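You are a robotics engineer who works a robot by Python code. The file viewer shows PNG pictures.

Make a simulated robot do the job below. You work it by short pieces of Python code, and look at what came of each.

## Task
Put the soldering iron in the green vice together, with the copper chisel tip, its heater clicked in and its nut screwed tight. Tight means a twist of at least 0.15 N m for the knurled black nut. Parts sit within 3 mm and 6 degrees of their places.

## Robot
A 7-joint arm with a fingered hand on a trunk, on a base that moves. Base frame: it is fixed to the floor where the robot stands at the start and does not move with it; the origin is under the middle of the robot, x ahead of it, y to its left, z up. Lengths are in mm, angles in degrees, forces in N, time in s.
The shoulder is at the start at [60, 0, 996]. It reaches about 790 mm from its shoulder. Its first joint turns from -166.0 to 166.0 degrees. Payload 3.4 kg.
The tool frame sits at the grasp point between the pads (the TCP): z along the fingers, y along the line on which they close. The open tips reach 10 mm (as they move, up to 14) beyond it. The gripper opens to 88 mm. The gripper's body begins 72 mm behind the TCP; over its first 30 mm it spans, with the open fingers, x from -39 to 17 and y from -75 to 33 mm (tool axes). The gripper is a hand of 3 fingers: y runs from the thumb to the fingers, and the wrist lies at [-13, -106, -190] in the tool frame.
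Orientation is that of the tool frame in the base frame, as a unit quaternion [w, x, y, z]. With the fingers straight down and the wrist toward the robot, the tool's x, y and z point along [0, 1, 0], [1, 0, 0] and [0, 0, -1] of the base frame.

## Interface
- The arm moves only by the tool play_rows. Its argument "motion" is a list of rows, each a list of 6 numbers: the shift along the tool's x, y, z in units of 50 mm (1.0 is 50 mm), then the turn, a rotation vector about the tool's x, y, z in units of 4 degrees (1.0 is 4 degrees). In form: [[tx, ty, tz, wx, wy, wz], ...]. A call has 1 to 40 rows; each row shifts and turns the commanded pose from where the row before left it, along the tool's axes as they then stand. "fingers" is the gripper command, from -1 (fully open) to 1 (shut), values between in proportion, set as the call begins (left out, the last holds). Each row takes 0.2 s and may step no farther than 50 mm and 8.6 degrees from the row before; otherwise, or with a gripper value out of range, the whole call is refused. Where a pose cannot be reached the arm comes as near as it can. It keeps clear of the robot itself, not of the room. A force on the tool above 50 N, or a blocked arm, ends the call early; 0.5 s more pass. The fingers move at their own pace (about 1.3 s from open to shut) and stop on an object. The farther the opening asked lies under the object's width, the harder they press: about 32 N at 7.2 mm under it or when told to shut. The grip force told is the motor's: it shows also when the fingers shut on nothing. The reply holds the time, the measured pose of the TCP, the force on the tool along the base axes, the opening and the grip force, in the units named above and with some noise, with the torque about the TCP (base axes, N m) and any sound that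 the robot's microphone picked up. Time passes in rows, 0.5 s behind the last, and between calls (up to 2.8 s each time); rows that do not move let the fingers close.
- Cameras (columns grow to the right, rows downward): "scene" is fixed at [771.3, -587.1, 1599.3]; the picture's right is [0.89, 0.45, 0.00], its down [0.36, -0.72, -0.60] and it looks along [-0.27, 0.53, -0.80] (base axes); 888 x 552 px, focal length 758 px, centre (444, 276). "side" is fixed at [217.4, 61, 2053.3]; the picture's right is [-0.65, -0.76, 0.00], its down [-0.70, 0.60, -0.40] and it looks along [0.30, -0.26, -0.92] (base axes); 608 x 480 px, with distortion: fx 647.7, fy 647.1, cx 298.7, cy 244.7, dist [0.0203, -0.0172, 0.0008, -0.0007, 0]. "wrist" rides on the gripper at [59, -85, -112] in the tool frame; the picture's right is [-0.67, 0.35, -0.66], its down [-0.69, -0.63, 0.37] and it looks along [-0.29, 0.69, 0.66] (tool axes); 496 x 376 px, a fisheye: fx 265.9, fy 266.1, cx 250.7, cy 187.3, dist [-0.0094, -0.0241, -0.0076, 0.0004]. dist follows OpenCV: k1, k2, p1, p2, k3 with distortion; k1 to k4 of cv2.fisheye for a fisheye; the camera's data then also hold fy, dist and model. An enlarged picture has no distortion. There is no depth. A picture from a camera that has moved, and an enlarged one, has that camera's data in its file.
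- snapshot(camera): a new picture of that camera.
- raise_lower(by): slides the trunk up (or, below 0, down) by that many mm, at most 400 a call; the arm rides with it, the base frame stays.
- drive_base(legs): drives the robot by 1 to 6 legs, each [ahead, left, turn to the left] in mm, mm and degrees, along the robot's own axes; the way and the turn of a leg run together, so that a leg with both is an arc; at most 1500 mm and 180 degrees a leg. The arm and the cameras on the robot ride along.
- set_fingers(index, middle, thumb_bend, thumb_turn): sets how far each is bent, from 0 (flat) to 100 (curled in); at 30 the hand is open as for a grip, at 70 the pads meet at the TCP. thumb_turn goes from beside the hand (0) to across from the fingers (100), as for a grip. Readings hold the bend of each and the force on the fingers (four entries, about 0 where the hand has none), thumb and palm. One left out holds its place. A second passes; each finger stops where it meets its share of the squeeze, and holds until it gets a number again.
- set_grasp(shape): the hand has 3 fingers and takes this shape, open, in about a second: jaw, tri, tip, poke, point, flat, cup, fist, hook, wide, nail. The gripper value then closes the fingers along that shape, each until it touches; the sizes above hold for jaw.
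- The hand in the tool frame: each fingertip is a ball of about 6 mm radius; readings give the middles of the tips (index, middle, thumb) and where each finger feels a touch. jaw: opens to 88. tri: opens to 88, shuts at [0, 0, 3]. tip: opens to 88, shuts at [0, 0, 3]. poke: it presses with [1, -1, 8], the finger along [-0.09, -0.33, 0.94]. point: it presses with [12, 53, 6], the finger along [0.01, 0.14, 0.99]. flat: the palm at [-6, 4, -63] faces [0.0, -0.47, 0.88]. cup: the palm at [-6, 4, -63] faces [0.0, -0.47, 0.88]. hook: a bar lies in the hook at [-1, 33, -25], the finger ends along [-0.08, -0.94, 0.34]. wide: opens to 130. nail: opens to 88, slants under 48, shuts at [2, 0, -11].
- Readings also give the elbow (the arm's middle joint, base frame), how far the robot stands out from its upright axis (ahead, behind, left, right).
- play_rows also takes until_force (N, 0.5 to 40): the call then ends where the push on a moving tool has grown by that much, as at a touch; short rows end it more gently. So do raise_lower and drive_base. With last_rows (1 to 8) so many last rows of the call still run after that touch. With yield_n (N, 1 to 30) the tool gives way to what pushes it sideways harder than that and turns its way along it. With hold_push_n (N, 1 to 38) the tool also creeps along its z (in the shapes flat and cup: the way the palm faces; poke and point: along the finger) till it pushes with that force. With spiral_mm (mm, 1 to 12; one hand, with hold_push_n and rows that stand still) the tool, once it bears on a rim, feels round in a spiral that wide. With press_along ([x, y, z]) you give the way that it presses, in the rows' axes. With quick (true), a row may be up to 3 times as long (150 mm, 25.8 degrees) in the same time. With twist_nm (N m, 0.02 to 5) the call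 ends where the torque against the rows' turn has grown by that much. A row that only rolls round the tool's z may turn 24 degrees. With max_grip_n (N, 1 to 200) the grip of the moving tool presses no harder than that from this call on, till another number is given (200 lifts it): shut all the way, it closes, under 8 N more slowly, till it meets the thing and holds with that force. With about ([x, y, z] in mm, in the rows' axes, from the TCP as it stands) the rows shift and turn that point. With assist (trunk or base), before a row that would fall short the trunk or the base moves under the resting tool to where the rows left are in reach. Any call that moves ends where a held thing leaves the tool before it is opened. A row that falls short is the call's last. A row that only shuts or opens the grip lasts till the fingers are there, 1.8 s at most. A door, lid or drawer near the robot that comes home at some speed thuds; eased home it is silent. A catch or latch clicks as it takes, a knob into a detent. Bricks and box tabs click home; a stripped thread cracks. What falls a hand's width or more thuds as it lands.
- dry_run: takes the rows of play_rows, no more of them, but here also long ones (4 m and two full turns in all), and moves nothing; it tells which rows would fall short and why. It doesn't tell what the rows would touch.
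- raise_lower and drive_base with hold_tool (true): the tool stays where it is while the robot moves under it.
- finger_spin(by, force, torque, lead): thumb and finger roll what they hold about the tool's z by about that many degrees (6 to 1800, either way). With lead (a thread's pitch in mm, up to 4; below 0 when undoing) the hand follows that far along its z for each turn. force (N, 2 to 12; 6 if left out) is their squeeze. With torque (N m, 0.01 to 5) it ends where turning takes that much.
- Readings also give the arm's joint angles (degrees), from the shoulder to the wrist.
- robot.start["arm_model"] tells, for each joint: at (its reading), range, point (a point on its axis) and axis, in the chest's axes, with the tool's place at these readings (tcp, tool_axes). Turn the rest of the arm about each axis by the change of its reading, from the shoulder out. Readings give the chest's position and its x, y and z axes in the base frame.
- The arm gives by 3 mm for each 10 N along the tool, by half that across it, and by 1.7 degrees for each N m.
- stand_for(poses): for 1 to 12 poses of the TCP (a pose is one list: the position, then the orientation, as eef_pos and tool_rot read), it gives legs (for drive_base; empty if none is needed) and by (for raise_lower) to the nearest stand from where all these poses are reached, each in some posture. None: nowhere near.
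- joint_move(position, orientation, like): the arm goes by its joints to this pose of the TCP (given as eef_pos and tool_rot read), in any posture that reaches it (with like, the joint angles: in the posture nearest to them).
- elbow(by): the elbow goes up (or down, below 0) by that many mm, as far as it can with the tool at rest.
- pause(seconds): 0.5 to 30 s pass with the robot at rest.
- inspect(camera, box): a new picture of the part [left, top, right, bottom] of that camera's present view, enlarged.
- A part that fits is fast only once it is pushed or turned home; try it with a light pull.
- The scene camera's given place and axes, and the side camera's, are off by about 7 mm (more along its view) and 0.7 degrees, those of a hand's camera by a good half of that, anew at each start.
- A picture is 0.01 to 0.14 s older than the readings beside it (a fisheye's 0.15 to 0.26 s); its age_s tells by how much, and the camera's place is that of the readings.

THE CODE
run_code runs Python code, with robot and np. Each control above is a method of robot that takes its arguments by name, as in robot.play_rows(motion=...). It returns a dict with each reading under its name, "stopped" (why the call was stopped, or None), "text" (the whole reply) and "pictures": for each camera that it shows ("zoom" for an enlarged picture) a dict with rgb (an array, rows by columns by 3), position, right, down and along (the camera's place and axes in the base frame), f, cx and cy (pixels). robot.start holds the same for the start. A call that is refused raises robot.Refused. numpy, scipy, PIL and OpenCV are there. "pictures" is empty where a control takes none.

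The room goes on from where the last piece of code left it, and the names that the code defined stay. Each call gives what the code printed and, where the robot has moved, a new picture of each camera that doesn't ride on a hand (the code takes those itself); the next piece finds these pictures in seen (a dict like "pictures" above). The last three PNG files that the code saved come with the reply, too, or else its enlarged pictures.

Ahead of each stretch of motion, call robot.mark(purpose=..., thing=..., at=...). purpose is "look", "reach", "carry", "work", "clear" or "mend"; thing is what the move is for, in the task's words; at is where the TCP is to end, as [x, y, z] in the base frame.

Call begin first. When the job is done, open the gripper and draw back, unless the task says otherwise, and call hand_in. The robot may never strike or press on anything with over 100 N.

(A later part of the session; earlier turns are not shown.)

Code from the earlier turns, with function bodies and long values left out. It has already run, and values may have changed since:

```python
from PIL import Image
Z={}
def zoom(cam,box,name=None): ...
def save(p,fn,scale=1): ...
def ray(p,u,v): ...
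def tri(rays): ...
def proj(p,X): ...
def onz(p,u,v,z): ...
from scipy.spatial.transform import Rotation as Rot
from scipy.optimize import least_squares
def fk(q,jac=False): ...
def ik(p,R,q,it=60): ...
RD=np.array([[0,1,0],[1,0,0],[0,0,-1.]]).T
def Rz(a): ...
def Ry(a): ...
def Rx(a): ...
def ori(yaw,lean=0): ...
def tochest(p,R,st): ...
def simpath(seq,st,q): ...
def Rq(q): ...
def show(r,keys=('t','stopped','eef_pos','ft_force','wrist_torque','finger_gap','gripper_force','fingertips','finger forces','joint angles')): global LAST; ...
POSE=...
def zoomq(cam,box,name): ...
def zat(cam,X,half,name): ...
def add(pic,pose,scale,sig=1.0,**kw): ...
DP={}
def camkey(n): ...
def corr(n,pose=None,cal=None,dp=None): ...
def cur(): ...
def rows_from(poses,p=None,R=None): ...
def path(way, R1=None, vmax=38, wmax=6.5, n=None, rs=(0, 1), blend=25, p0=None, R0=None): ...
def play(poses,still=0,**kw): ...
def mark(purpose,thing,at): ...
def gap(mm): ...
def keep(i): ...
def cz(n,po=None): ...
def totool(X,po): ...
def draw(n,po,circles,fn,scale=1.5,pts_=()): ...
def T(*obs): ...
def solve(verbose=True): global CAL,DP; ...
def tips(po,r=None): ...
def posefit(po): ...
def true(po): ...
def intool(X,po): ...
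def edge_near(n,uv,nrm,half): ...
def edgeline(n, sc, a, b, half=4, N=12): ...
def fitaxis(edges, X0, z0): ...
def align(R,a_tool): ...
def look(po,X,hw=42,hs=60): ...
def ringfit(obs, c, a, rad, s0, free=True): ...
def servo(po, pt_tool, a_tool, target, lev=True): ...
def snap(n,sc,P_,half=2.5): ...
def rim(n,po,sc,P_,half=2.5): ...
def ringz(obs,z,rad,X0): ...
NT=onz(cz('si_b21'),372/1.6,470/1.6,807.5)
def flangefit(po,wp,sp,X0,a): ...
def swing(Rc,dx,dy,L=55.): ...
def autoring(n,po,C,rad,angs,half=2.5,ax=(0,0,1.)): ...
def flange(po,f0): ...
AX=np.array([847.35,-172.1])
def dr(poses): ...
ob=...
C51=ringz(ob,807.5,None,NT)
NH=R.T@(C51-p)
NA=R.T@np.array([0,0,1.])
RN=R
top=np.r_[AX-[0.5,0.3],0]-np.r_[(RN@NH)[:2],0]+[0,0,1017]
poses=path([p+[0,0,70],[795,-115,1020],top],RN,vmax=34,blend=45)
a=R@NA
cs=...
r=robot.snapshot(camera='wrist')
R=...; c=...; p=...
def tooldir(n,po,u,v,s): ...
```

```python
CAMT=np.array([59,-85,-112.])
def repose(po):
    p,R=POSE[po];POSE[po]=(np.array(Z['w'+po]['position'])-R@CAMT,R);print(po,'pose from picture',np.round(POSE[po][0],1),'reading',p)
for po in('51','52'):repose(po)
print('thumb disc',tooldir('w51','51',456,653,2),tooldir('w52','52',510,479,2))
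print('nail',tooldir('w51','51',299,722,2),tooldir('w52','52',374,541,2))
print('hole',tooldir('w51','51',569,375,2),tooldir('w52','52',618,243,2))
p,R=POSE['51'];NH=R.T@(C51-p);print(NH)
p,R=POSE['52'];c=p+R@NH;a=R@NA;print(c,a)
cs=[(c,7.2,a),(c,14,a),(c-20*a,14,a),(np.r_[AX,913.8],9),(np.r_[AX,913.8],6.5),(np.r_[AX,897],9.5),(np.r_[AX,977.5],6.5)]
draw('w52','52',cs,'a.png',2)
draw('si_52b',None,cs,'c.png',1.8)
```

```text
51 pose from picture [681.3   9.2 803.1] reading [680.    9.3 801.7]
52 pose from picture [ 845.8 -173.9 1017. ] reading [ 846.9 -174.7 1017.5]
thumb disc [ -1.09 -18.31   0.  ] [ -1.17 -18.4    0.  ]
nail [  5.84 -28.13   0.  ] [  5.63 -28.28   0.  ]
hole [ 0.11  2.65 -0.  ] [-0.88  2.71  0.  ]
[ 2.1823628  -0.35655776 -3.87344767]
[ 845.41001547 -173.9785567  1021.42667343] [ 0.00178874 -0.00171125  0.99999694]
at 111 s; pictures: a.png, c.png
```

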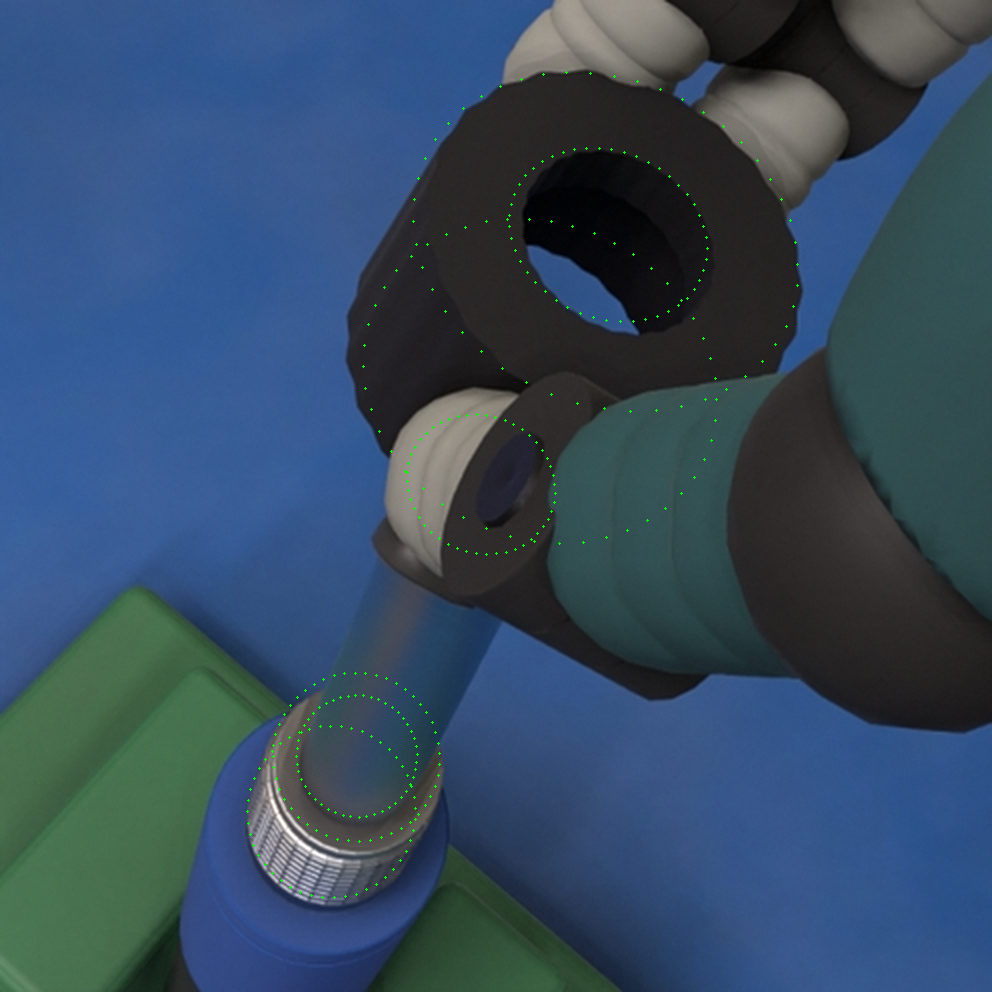

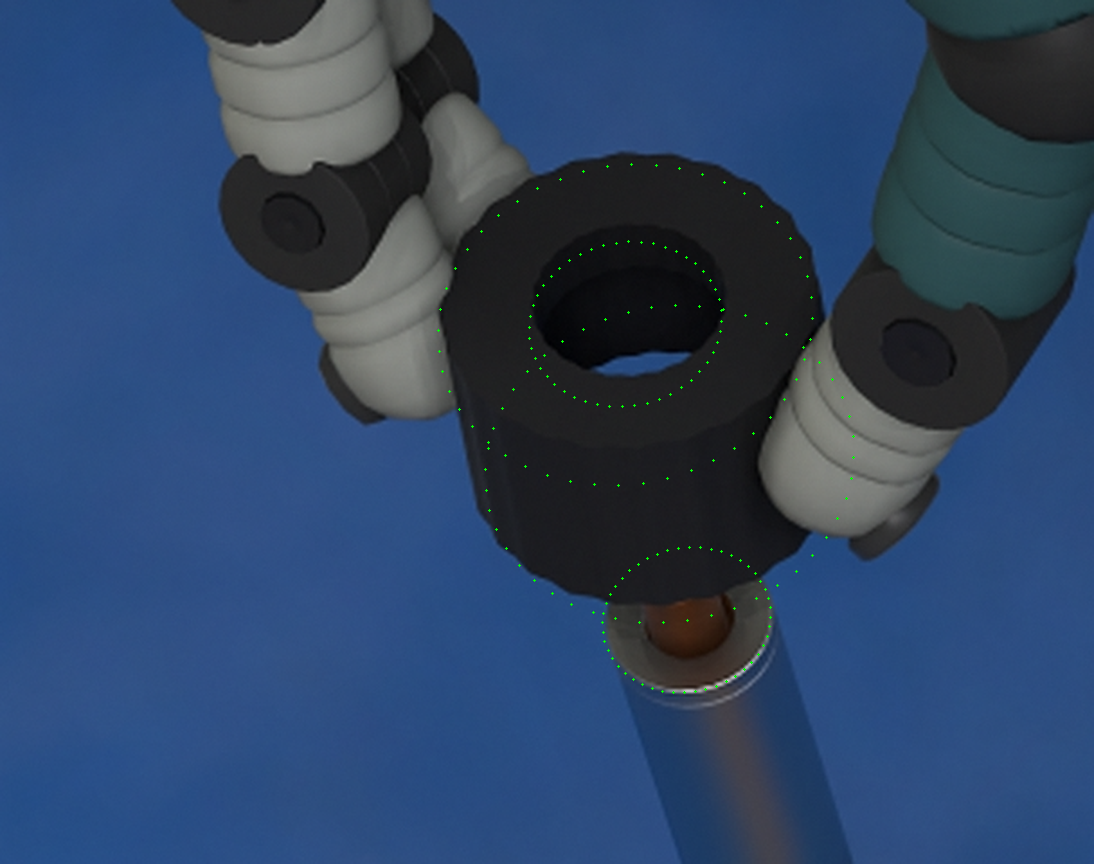

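```python
def nutfit(po,rings,extra=(),c0=None,a0=(0,0),sig=(1.,.15),rad=None,quiet=False):
    # rings: (pic, pts(picture coords), radius, depth below top); extra: (pic, pts, centre, radius) fixed rings; (pic,pts,None,radius) sleeve edges
    def unpack(x):
        a=np.array([np.tan(np.radians(x[3])),np.tan(np.radians(x[4])),1.]);return x[:3],a/np.linalg.norm(a),x[5:11]
    def f(x,parts=False):
        c,a,dp=unpack(x);out=[];cams={}
        def cam(n):
            if n not in cams:cams[n]=corr(n,po,None,dp) if n[0]=='w' else cz(n)
            return cams[n]
        for n,Q,r,dep in rings:
            C=c-a*dep;e=[]
            for q in Q:
                o,d=ray(cam(n),*q);e.append(np.linalg.norm(o+d*((C-o)@a)/(d@a)-C)-r)
            out.append(np.array(e)/.15)
        for n,Q,C,r in extra:
            e=[]
            for q in Q:
                o,d=ray(cam(n),*q)
                if C is None:
                    m=np.cross(d,[0,0,1.]);e.append(abs((np.r_[AX,950]-o)@m)/np.linalg.norm(m)-r)
                else:e.append(np.linalg.norm((o+d*(C[2]-o[2])/d[2]-C)[:2])-r)
            out.append(np.array(e)/.15)
        if parts:return out
        return np.concatenate(out+[dp[:3]/sig[0],dp[3:]/sig[1]])
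    s=least_squares(f,np.r_[c0,a0,np.zeros(6)],loss='soft_l1',f_scale=1.5);c,a,dp=unpack(s.x);DP[po]=dp.copy()
    sd=np.sqrt(np.diag(np.linalg.inv(s.jac.T@s.jac)))
    print('nut top',np.round(c,2),'+-',np.round(sd[:3],2),'tilt',np.round(s.x[3:5],1),'+-',np.round(sd[3:5],1),'dp',np.round(dp,2))
    print('  res',[(round(float(e.mean()*.15),2),round(float(e.std()*.15),2)) for e in f(s.x,True)])
    return c.copy(),a
S=lambda n,sc,P_,half=2.5:np.array(snap(n,sc,P_,half))
rings=[('w52',S('w52',2,[(523,222),(532,187),(555,163),(590,151),(630,157),(672,181),(700,218),(713,262),(703,300),(675,325),(630,334),(590,322),(552,292),(530,258)]),7.2,0),
('w52',S('w52',2,[(500,86),(540,73),(585,71),(630,84),(675,96),(715,122),(750,160),(785,212),(798,255),(802,295),(793,340),(462,113)]),14.0,0),
('w52',S('w52',2,[(348,320),(347,360),(357,402),(380,442)]),14.0,20),
('si_52b',S('si_52b',1.8,[(534,310),(545,268),(580,238),(630,225),(680,233),(712,260),(725,297),(712,337),(680,364),(630,377),(585,368),(548,343)],3),7.2,0),
('si_52b',S('si_52b',1.8,[(455,265),(490,205),(545,172),(590,158),(640,153),(700,162),(755,183),(795,222),(815,270),(443,310)],3),14.0,0),
('si_52b',S('si_52b',1.8,[(497,542),(535,575),(580,595),(765,573),(800,545)],3),14.0,20)]
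extra=[('w52',edgeline('w52',2,(378,570),(322,692)),None,6.5),('w52',edgeline('w52',2,(497,628),(443,738)),None,6.5),
('w52',S('w52',2,[(302,765),(310,795),(330,817),(360,825),(392,815)]),np.r_[AX,913.8],6.5),
('w52',S('w52',2,[(249,822),(258,862),(285,891),(325,906),(365,900),(395,878)]),np.r_[AX,897],9.5)]
c52,a52=nutfit('52',rings,extra,c0=c)
cs=[(c52,7.2,a52),(c52,14,a52),(c52-20*a52,14,a52),(np.r_[AX,913.8],9),(np.r_[AX,913.8],6.5),(np.r_[AX,897],9.5),(np.r_[AX,977.5],6.5)]
draw('w52','52',cs,'a.png',2);draw('si_52b',None,cs,'c.png',1.8)
p,R=true('52');print('in tool',R.T@(c52-p),R.T@a52)
```

```text
nut top [ 844.57 -174.56 1025.34] +- [0.18 0.08 0.29] tilt [ 3.4 -6.1] +- [0.3 0.4] dp [-0.36  0.58  2.85 -0.1   0.06  0.01]
  res [(-0.02, 0.06), (0.01, 0.19), (-0.06, 0.14), (-0.05, 0.05), (-0.13, 0.1), (-0.4, 0.19), (-0.04, 0.03), (0.01, 0.02), (-0.15, 0.27), (0.05, 0.09)]
in tool [ 1.92682141 -1.29896375 -5.20647065] [ 0.36207949  0.00499703 -0.93213383]
at 111 s; pictures: a.png, c.png
```

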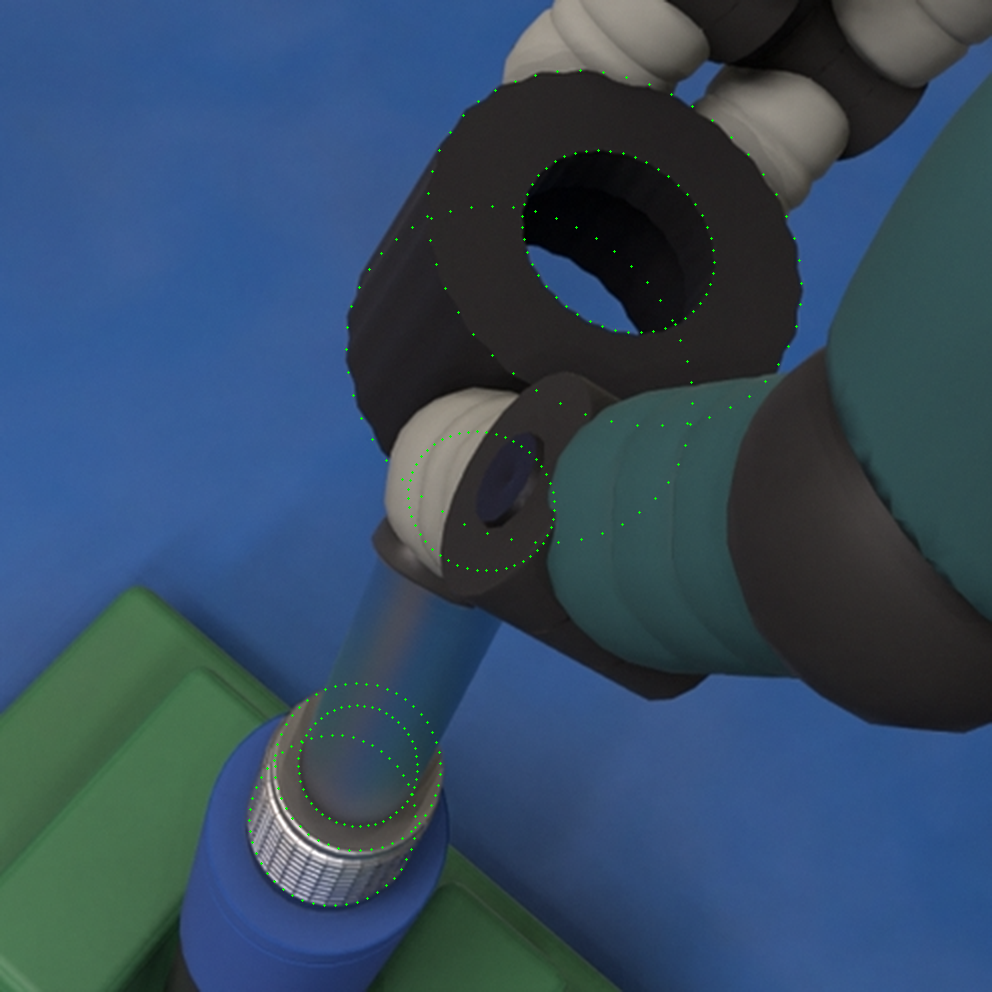

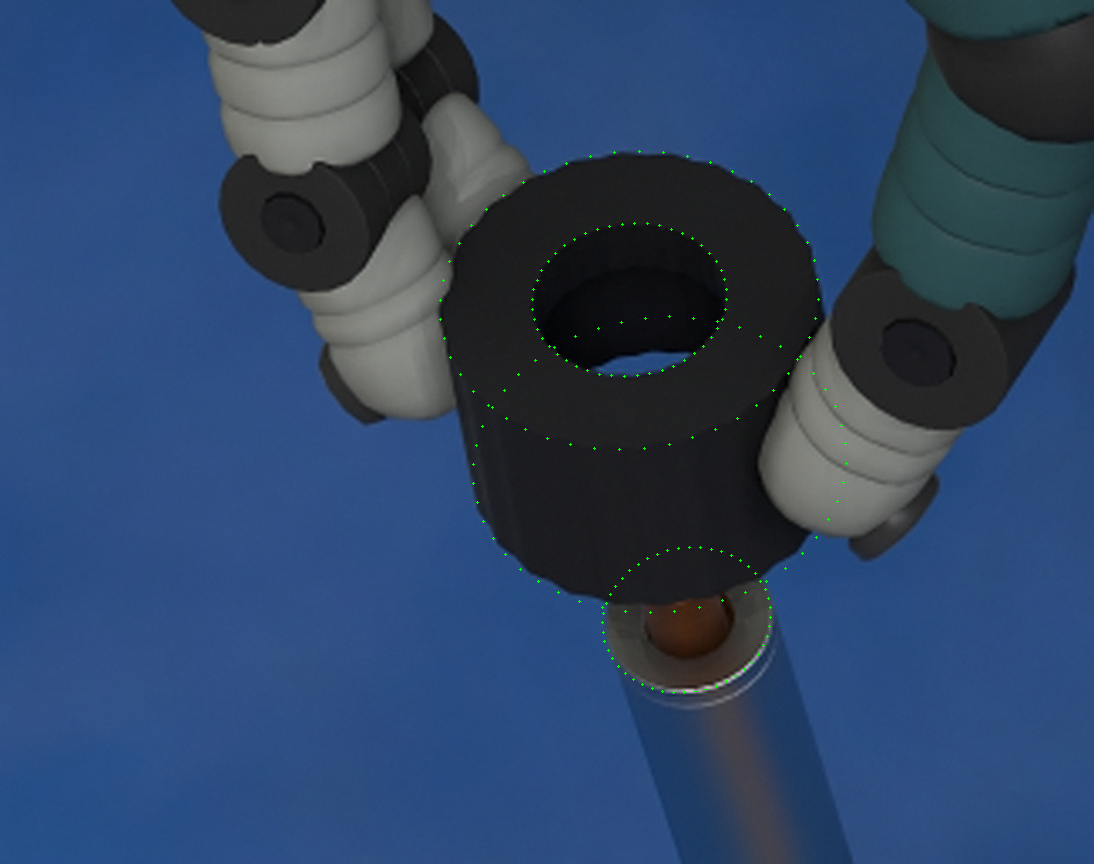

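```python
def goal(po,c,a,target,yaw=0,lev=True):
    # pose (in terms of cur()) that brings the nut's top centre c to target and its axis a upright
    p,R=true(po);pc,Rc=cur()
    D=Rz(yaw)@(align(np.eye(3),a) if lev else np.eye(3))
    p1=np.array(target)-D@(c-p)
    return pc+(p1-p),D@Rc
p1,R1=goal('52',c52,a52,np.r_[AX,1018]);p2,_=goal('52',c52,a52,np.r_[AX,987])
print(p1,p2,Rot.from_matrix(R1@RD.T).as_euler('ZYX',degrees=True))
mark('carry','nut',np.r_[p2[:2],922])
poses=path([p1,p2],R1,n=10,blend=4,rs=(0,0.3))
r=play(poses,still=2,until_force=2.5)
keep('53');look('53',np.r_[AX,975],hw=55);repose('53')
zat('side',np.r_[AX,980],22,'si_53b');save(Z['si_53b'],'c.png',1.8)
```

```text
[ 850.00605976 -172.82085006 1010.12305124] [ 850.00605976 -172.82085006  979.12305124] [25.15213408 -0.38088159 21.28980002]
{'t': 113.3, 'stopped': None, 'eef_pos': [850.3, -172.9, 978.1], 'ft_force': [0.2, 0.7, 0.0], 'wrist_torque': [0.03, -0.01, 0.01], 'finger_gap': 19.5, 'gripper_force': 9.7, 'fingertips': [[6.5, 14.6, 3.7], [-6.6, 15.8, 3.7], [-0.7, -18.4, 2.9]], 'finger forces': [5.1, 4.3, 0.0, 0.0, 8.8, 0.1], 'joint angles': [33.1, 40.0, -3.3, 60.5, 45.0, 71.8, -52.6]}
  rot vs down (deg): [25.05 -0.33 21.39]
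  | mean force: [0.07, 0.06, -0.36]
  | joints allow a turn about the tool's z of: [110.0, -30.0]
53 pose from picture [ 851.6 -171.1  978.6] reading [ 850.3 -172.9  978.1]
at 113 s; pictures: scene, side, a.png, b.png, c.png
```

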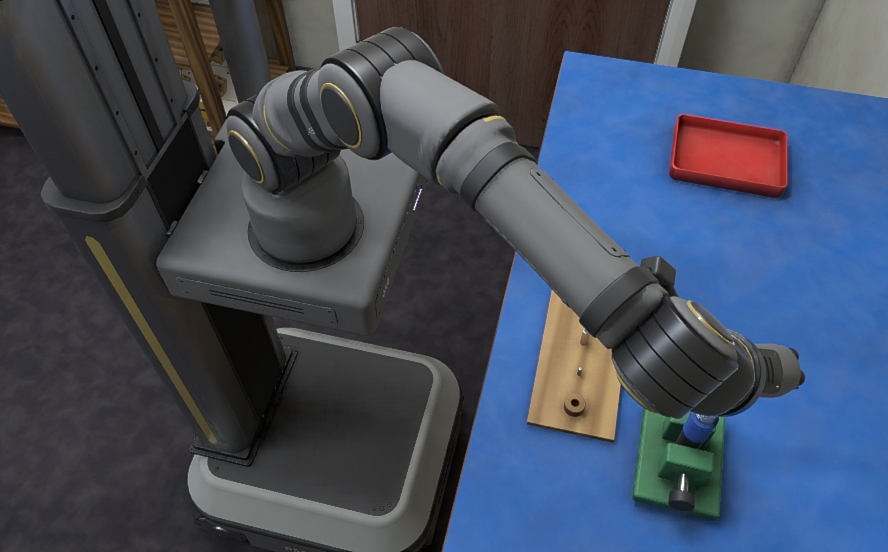

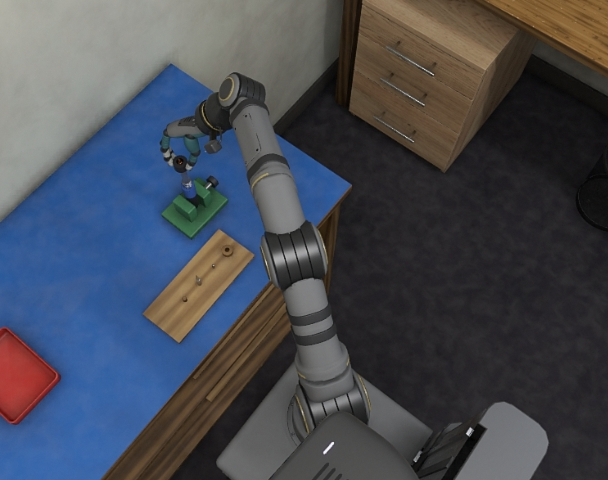

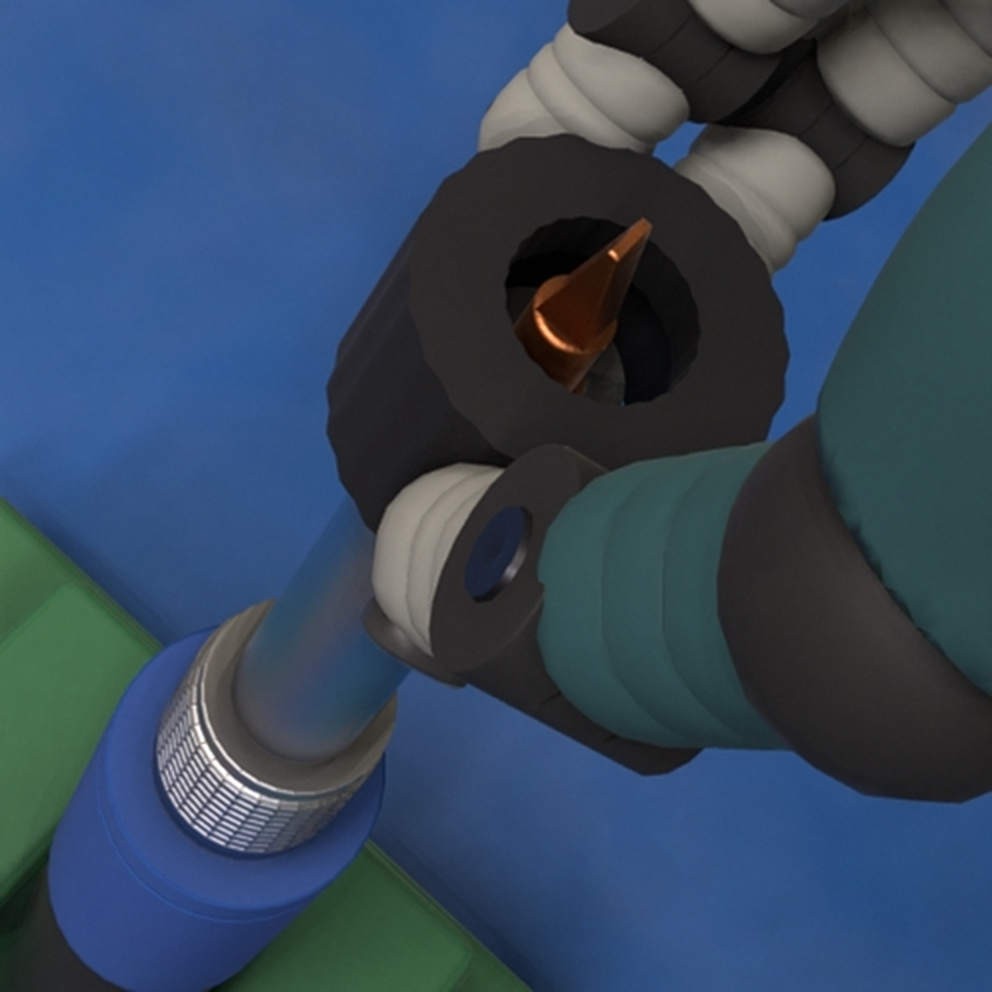

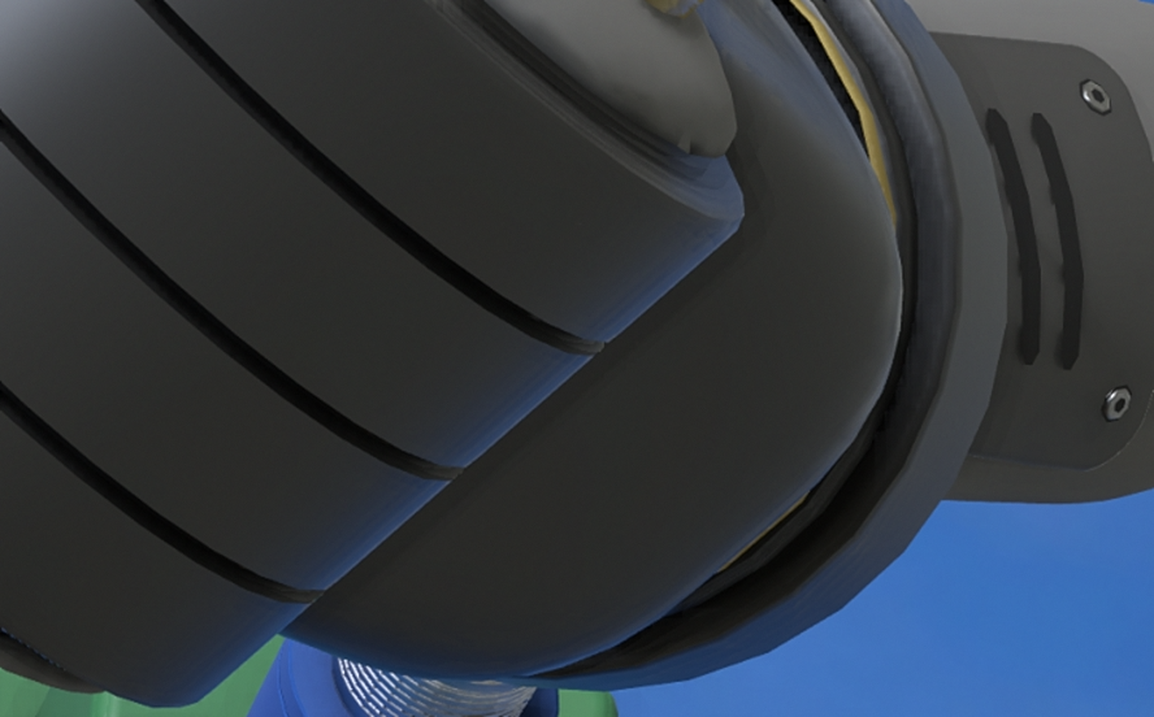

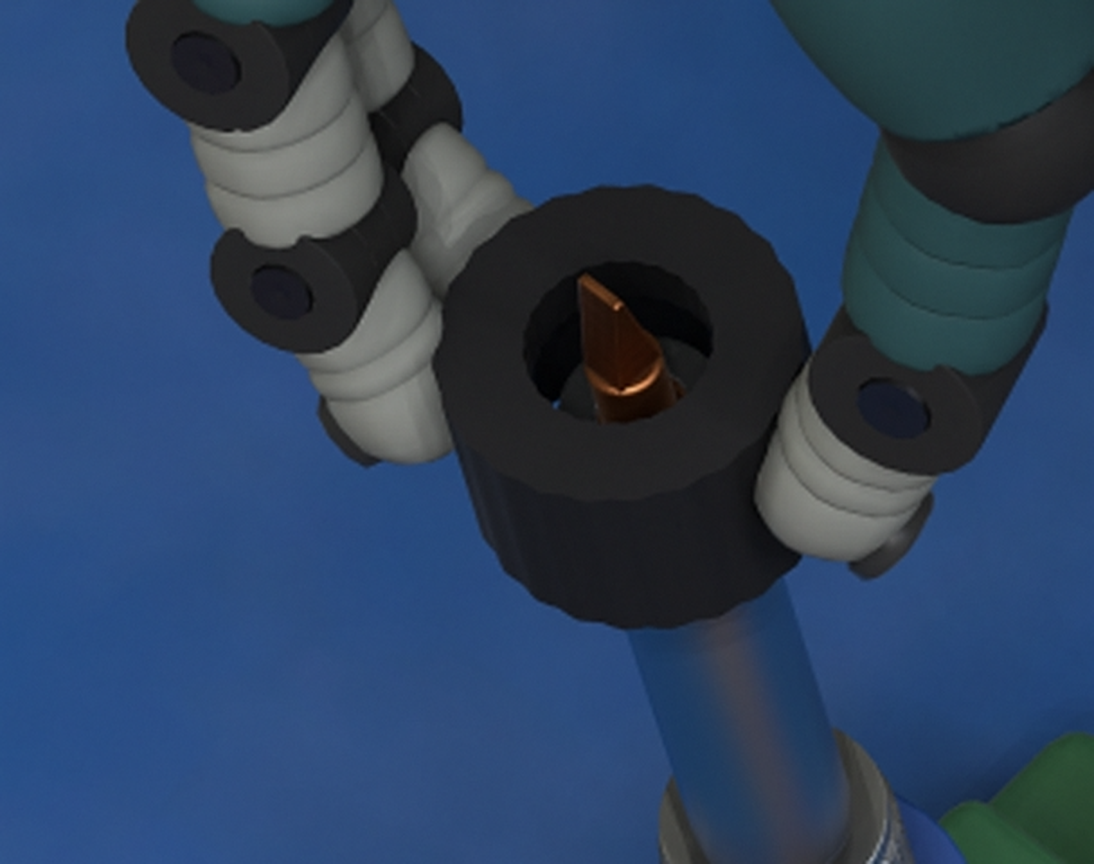

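```python
CH=T(('sc_50',None,1.3,795,72),('si_53b',None,1.8,601,292))
def nutfit(po,rings,extra=(),c0=None,a0=(0,0),sig=(1.5,.15),pts=()):
    def unpack(x):
        a=np.array([np.tan(np.radians(x[3])),np.tan(np.radians(x[4])),1.]);return x[:3],a/np.linalg.norm(a),x[5:11]
    def f(x,parts=False):
        c,a,dp=unpack(x);out=[];cams={}
        def cam(n):
            if n not in cams:cams[n]=corr(n,po,None,dp) if n[0]=='w' else cz(n)
            return cams[n]
        for n,Q,r,dep in rings:
            C=c-a*dep;e=[]
            for q in Q:
                o,d=ray(cam(n),*q);e.append(np.linalg.norm(o+d*((C-o)@a)/(d@a)-C)-r)
            out.append(np.array(e)/.15)
        for n,Q,C,r in extra:
            e=[]
            for q in Q:
                o,d=ray(cam(n),*q)
                if C is None:
                    m=np.cross(d,[0,0,1.]);e.append(abs((np.r_[AX,950]-o)@m)/np.linalg.norm(m)-r)
                else:e.append(np.linalg.norm((o+d*(C[2]-o[2])/d[2]-C)[:2])-r)
            out.append(np.array(e)/.15)
        for n,q,X in pts:
            o,d=ray(cam(n),*q);out.append(np.cross(X-o,d)/np.linalg.norm(d)/.08)
        if parts:return out
        return np.concatenate(out+[dp[:3]/sig[0],dp[3:]/sig[1]])
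    s=least_squares(f,np.r_[c0,a0,np.zeros(6)],loss='soft_l1',f_scale=1.5);c,a,dp=unpack(s.x);DP[po]=dp.copy()
    sd=np.sqrt(np.diag(np.linalg.inv(s.jac.T@s.jac)))
    print('nut top',np.round(c,2),'+-',np.round(sd[:3],2),'tilt',np.round(s.x[3:5],1),'+-',np.round(sd[3:5],1),'dp',np.round(dp,2))
    print('  res',[(round(float(e.mean()*.15),2),round(float(e.std()*.15),2)) for e in f(s.x,True)])
    return c.copy(),a
rings=[('w53',S('w53',2,[(505,290),(513,255),(540,227),(580,216),(610,220),(665,255),(690,290),(699,330),(688,368),(660,396),(625,404),(555,380),(515,328)]),7.2,0),
('w53',S('w53',2,[(445,178),(478,153),(520,138),(565,134),(610,146),(655,157),(700,184),(735,220),(770,272),(785,320),(789,358),(782,400)]),13.95,0),
('w53',S('w53',2,[(329,387),(328,430),(338,475),(362,520)]),13.95,20),
('si_53b',S('si_53b',1.8,[(524,350),(533,312),(562,278),(612,262),(660,265),(695,290),(713,335),(703,378),(672,408),(625,423),(578,417),(540,390)],3),7.2,0),
('si_53b',S('si_53b',1.8,[(447,295),(478,245),(530,207),(580,190),(630,185),(690,195),(740,218),(780,260),(803,315),(434,360)],3),13.95,0),
('si_53b',S('si_53b',1.8,[(497,560),(535,597),(580,618),(625,629),(680,627),(730,611),(780,578)],3),13.95,20)]
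extra=[('w53',edgeline('w53',2,(345,500),(275,600)),None,6.5),('w53',edgeline('w53',2,(410,672),(395,692),N=4),None,6.5),
('w53',S('w53',2,[(236,690),(245,722),(270,750),(305,760),(340,755)]),np.r_[AX,913.8],6.5),
('w53',S('w53',2,[(157,755),(167,797),(195,833),(235,852),(280,850),(315,832)]),np.r_[AX,897],9.5)]
c53,a53=nutfit('53',rings,extra,c0=np.r_[AX,987],pts=[('w53',(629.5/2,238.5/2),CH)])
cs=[(c53,7.2,a53),(c53,14,a53),(c53-20*a53,14,a53),(np.r_[AX,913.8],9),(np.r_[AX,913.8],6.5),(np.r_[AX,897],9.5),(np.r_[AX,977.5],6.5)]
draw('w53','53',cs,'a.png',2,[CH]);draw('si_53b',None,cs,'c.png',1.8,[CH])
p,R=true('53');print('true',p,'in tool',R.T@(c53-p),R.T@a53)
```

```text
[ 847.6 -172.1  994.8] [0.1 0.1]
nut top [ 849.04 -172.78  984.8 ] +- [0.13 0.05 0.21] tilt [-1.  -0.8] +- [0.3 0.3] dp [-1.   -0.52  0.87  0.11  0.   -0.  ]
  res [(-0.05, 0.05), (0.02, 0.19), (0.01, 0.13), (-0.01, 0.05), (-0.08, 0.16), (-0.14, 0.11), (-0.06, 0.02), (0.01, 0.01), (-0.15, 0.21), (0.11, 0.11), (0.45, 0.38)]
true [ 850.628266   -171.58519806  979.46191288] in tool [ 1.58268655 -1.90743512 -5.12831107] [ 0.36075399 -0.0148745  -0.93254239]
at 113 s; pictures: a.png, c.png
```

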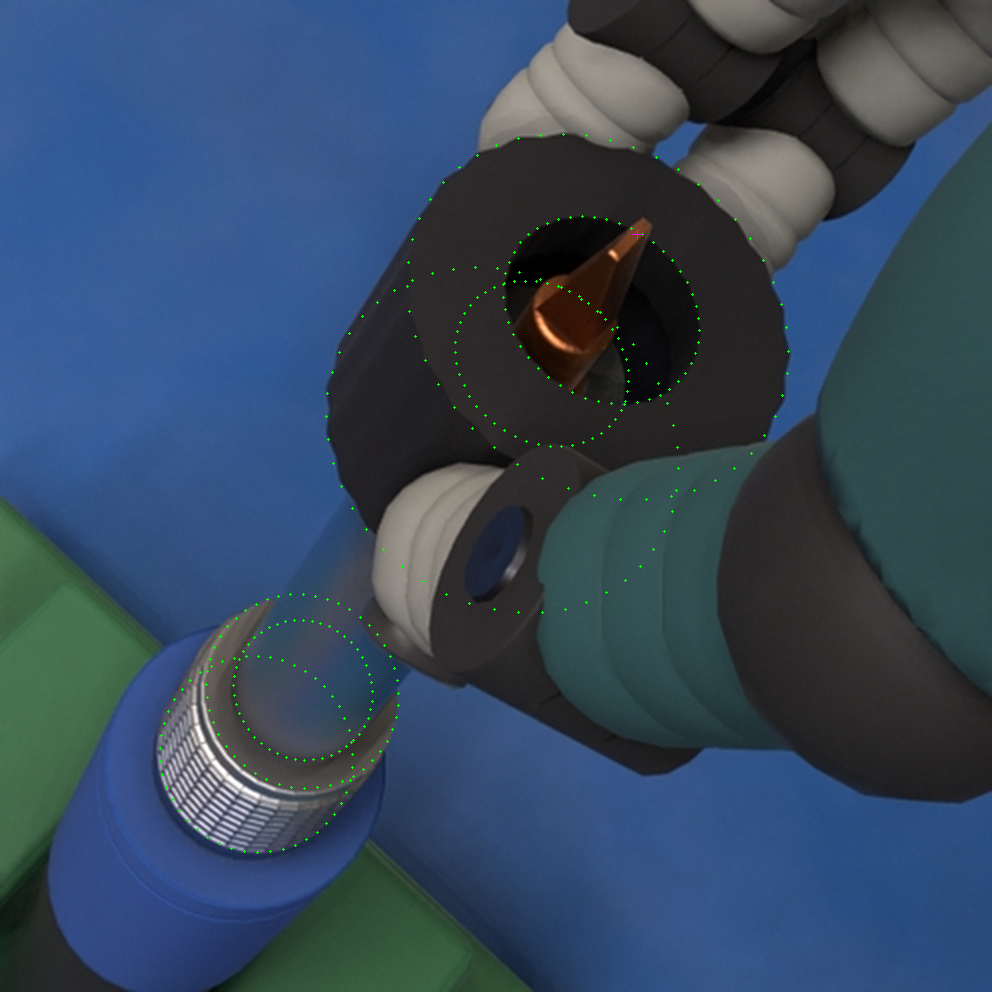

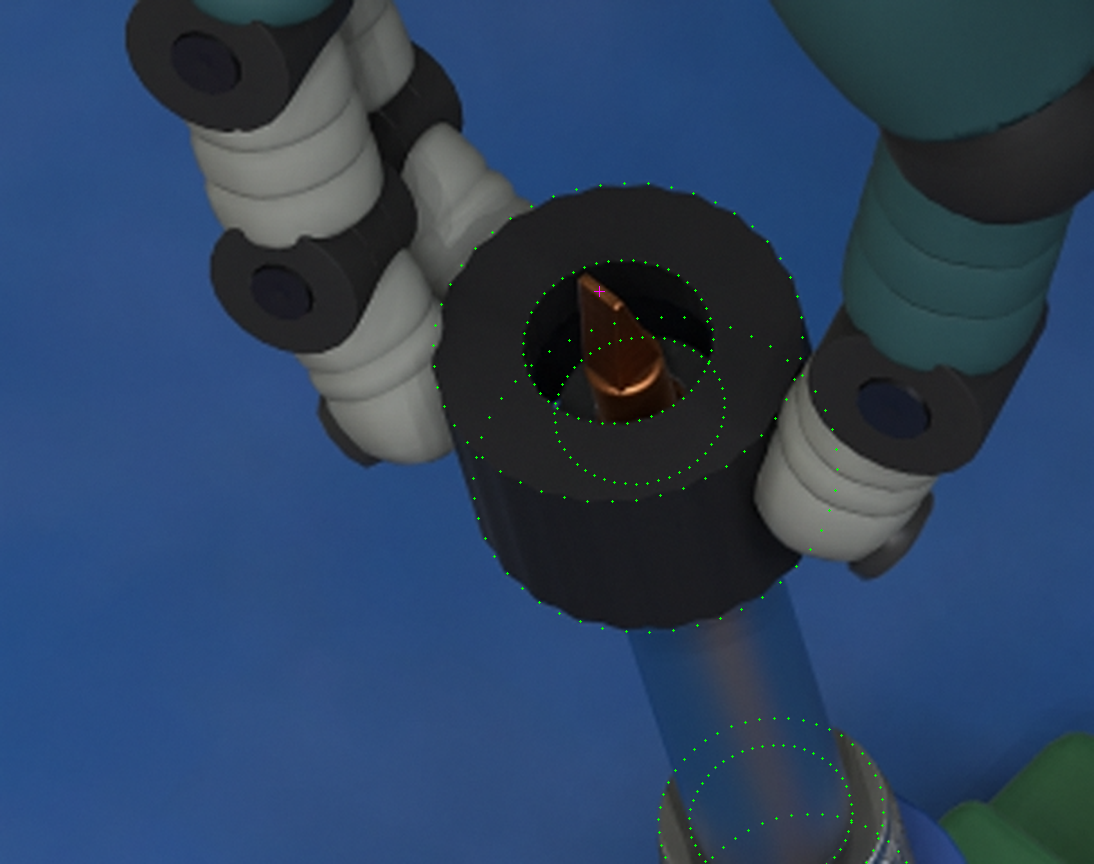

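```python
def gam(n,fn,sc,g=0.5):
    im=Image.fromarray((255*(Z[n]['rgb']/255.)**g).astype('uint8'));im.resize((int(im.size[0]*sc),int(im.size[1]*sc)),Image.LANCZOS).save(fn)
gam('w53','a.png',2.6);gam('si_53b','c.png',2.4)
```

```text
at 113 s; pictures: a.png, c.png
```

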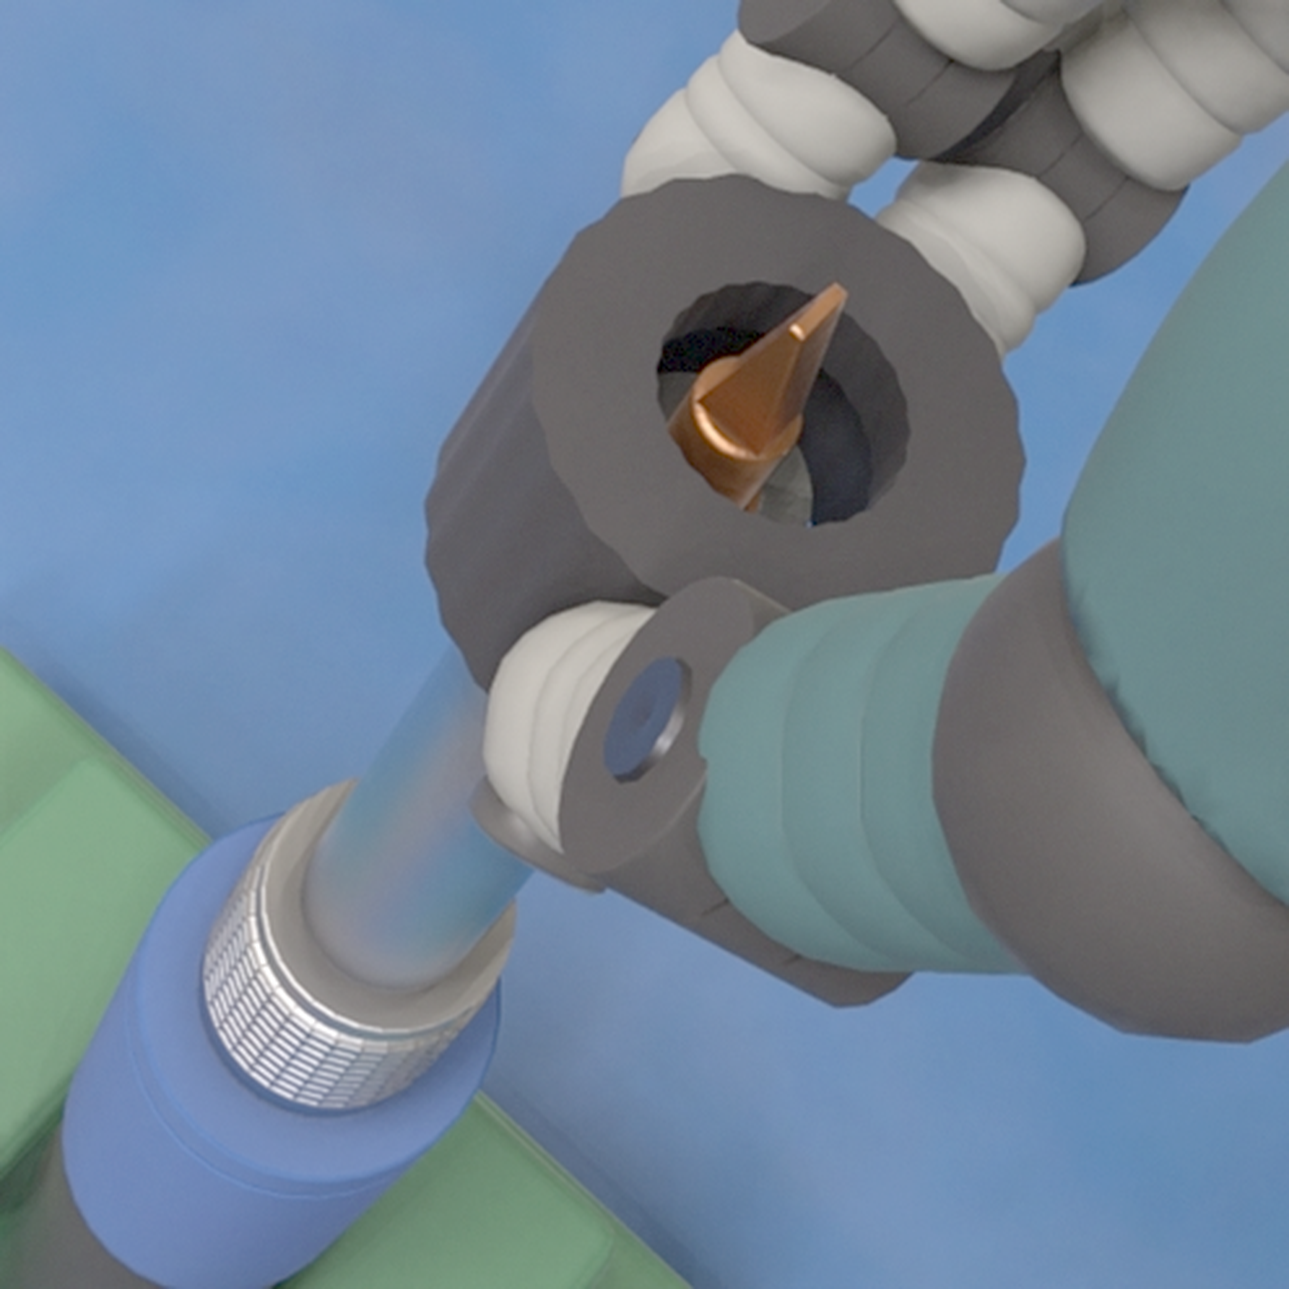

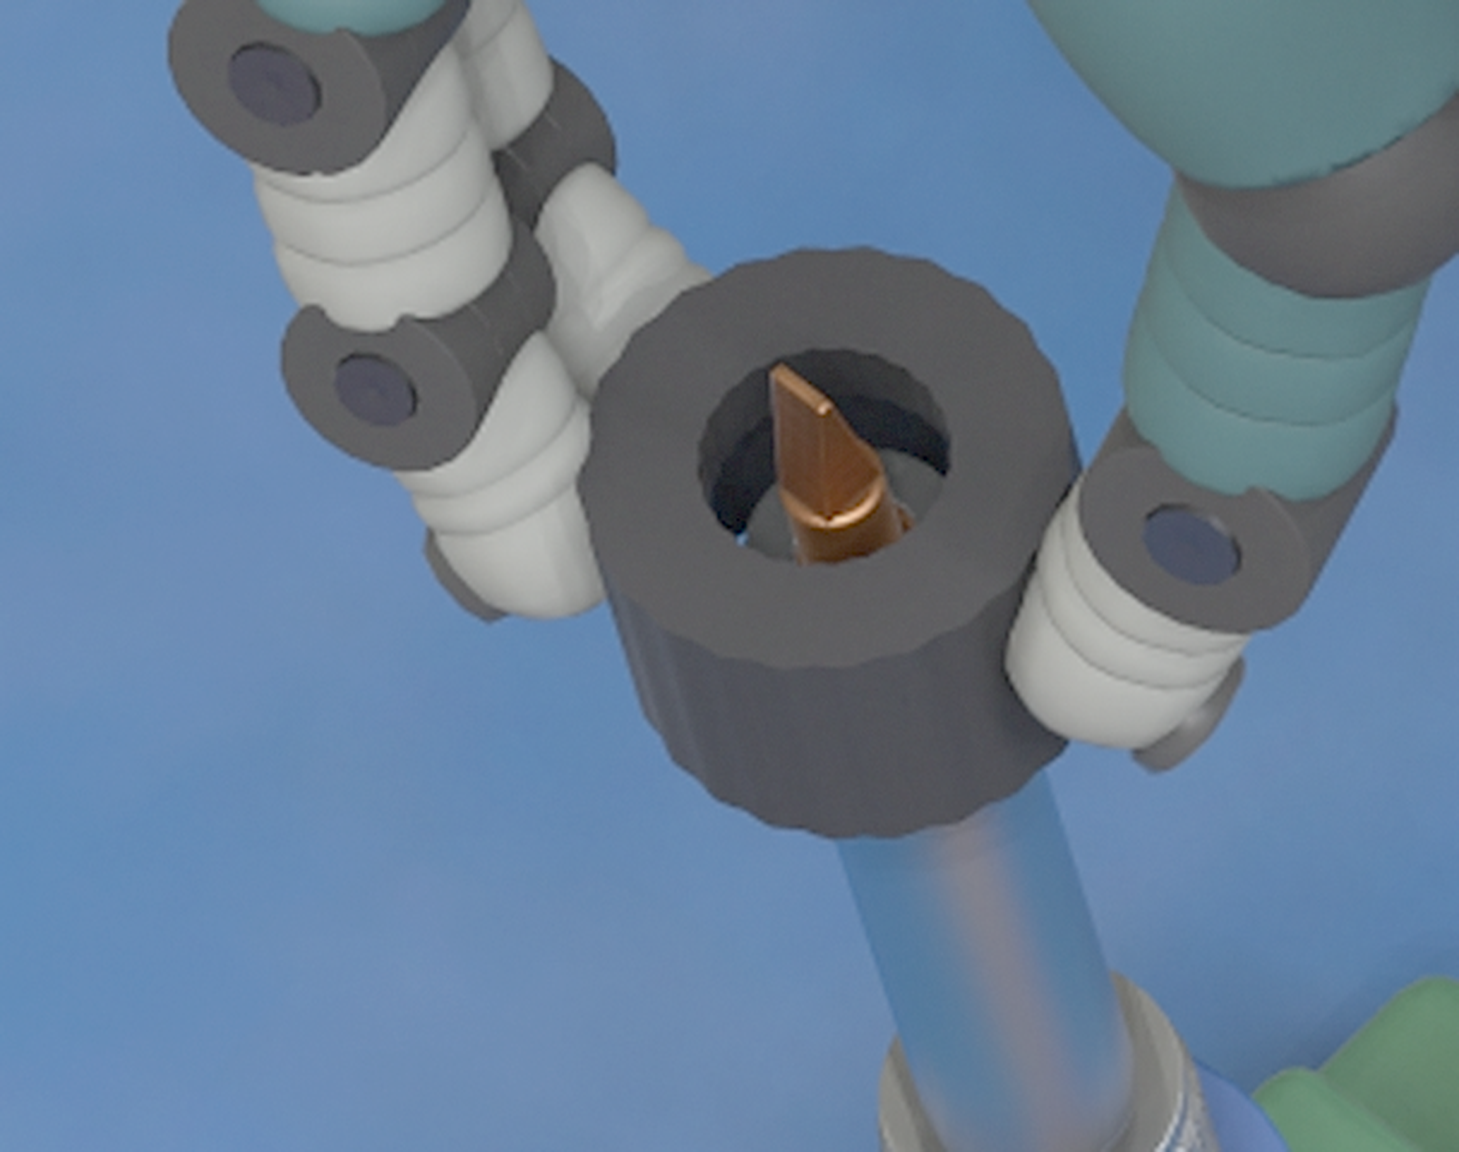

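```python
obs=rim('sc_50',None,1.3,[(685,135),(695,112),(715,102),(735,99),(800,140),(805,165),(797,188)],2)+rim('si_52b',None,1.8,[(604,620),(612,655),(640,683),(680,692),(725,682),(760,655),(772,620)],2)+rim('si_53b',None,2.4,[(747,530),(757,500),(773,480),(890,448),(915,453),(940,471)],2)
SLT=ringfit(obs,np.r_[AX,977.5],np.array([0,0,1.]),6.5,0)
ex2=[('w53',S('w53',2.6,[(668,372),(688,372),(803,460),(810,482),(812,505)],2),SLT,6.5)]
CH=T(('sc_50',None,1.3,795,72),('si_53b',None,2.4,803,389))
for ex,sg in ((extra+ex2,(1.5,.15)),(extra+ex2*3,(1.5,.5)),(ex2*2+extra[:1],(1.5,.3))):
    c53,a53=nutfit('53',rings,ex,c0=np.r_[AX,985],pts=[('w53',(818/2.6,311/2.6),CH)],sig=sg)
    print('   lip bottom off sleeve top',np.round((c53-4*a53-SLT),2))
```

```text
rim [ 847.5  -172.37  977.32] [-0.08 -0.01 -0.    0.07  0.14  0.07  0.07 -0.08  0.03  0.13 -0.12 -0.19
  0.23  0.07  0.   -0.12 -0.1  -0.06  0.01 -0.03]
[ 847.5 -172.2  994.9] [0.13 0.13]
nut top [ 849.01 -172.77  984.92] +- [0.13 0.05 0.2 ] tilt [-1.1 -0.9] +- [0.3 0.3] dp [-1.03 -0.55  1.1   0.12  0.03  0.  ]
  res [(-0.05, 0.09), (0.04, 0.19), (-0.0, 0.12), (-0.02, 0.08), (-0.12, 0.18), (-0.1, 0.08), (-0.06, 0.02), (0.02, 0.01), (-0.17, 0.22), (0.11, 0.11), (-0.32, 0.18), (0.44, 0.31)]
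   lip bottom off sleeve top [ 1.59 -0.34  3.6 ]
nut top [ 849.05 -172.8   984.98] +- [0.12 0.05 0.18] tilt [-1.4 -1.2] +- [0.3 0.4] dp [-0.99 -0.62  1.3   0.18  0.13  0.07]
  res [(-0.05, 0.16), (0.08, 0.2), (-0.03, 0.11), (-0.02, 0.14), (-0.18, 0.21), (-0.04, 0.07), (-0.08, 0.03), (0.03, 0.0), (-0.19, 0.23), (0.11, 0.13), (-0.2, 0.13), (-0.2, 0.13), (-0.2, 0.13), (0.26, 0.19)]
   lip bottom off sleeve top [ 1.65 -0.35  3.66]
nut top [ 849.1  -172.8   984.86] +- [0.12 0.05 0.19] tilt [-1.4 -1.1] +- [0.4 0.4] dp [-0.73 -0.53  0.87  0.32  0.03  0.01]
  res [(-0.07, 0.15), (0.05, 0.19), (-0.06, 0.13), (-0.02, 0.12), (-0.16, 0.21), (-0.05, 0.07), (-0.23, 0.14), (-0.23, 0.14), (-0.02, 0.04), (0.28, 0.28)]
   lip bottom off sleeve top [ 1.7  -0.36  3.54]
at 113 s; pictures: none, as the robot has not moved
```

```python
pc,Rc=cur()
d=np.array([-1.4,0.35,0])
D=align(np.eye(3),a53)
poses=[(pc+d*0.6,Rc),(pc+d,Rc),(pc+d+[0,0,-1.5],Rc),(pc+d+[0,0,-3.5],Rc),(pc+d+[0,0,-5.5],Rc),(pc+d+[0,0,-8],Rc),(pc+d+[0,0,-11],Rc)]
zs=list(np.arange(-16,-47,-5))+[-50,-53,-55.5,-58,-60,-62,-64,-66]
for i,z in enumerate(zs):
    g=min(1,(i+1)/6);poses.append((pc+d+[0,0,z],Rot.from_rotvec(Rot.from_matrix(D).as_rotvec()*g).as_matrix()@Rc))
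mark('carry','nut',pc+d+[0,0,-57])
r=play(poses,until_force=2.3)
keep('54');look('54',np.r_[AX,cur()[0][2]],hw=55);repose('54')
zat('side',np.r_[AX,cur()[0][2]],22,'si_54b');gam('si_54b','c.png',1.8,.65);gam('w54','a.png',2,.65)
```

```text
{'t': 117.7, 'stopped': "stopped in row 19: the force on the tool changed by as much as was asked; the commanded pose now lies on the row's line, as far along as the tool got", 'eef_pos': [847.6, -170.2, 923.8], 'ft_force': [-0.1, -1.0, -0.8], 'wrist_torque': [0.0, 0.0, -0.01], 'finger_gap': 19.9, 'gripper_force': 9.8, 'fingertips': [[7.4, 15.4, 4.0], [-6.6, 15.8, 3.7], [-1.2, -18.3, 1.6]], 'finger forces': [4.8, 5.6, 0.1, 0.0, 9.8, 0.1], 'joint angles': [32.9, 41.9, -2.5, 66.8, 45.3, 65.5, -57.5]}
  rot vs down (deg): [25.1   1.03 20.93]
  | joints allow a turn about the tool's z of: [110.0, -30.0]
54 pose from picture [ 849.2 -170.3  924.5] reading [ 847.6 -170.2  923.8]
at 118 s; pictures: scene, side, b.png, c.png, a.png
```

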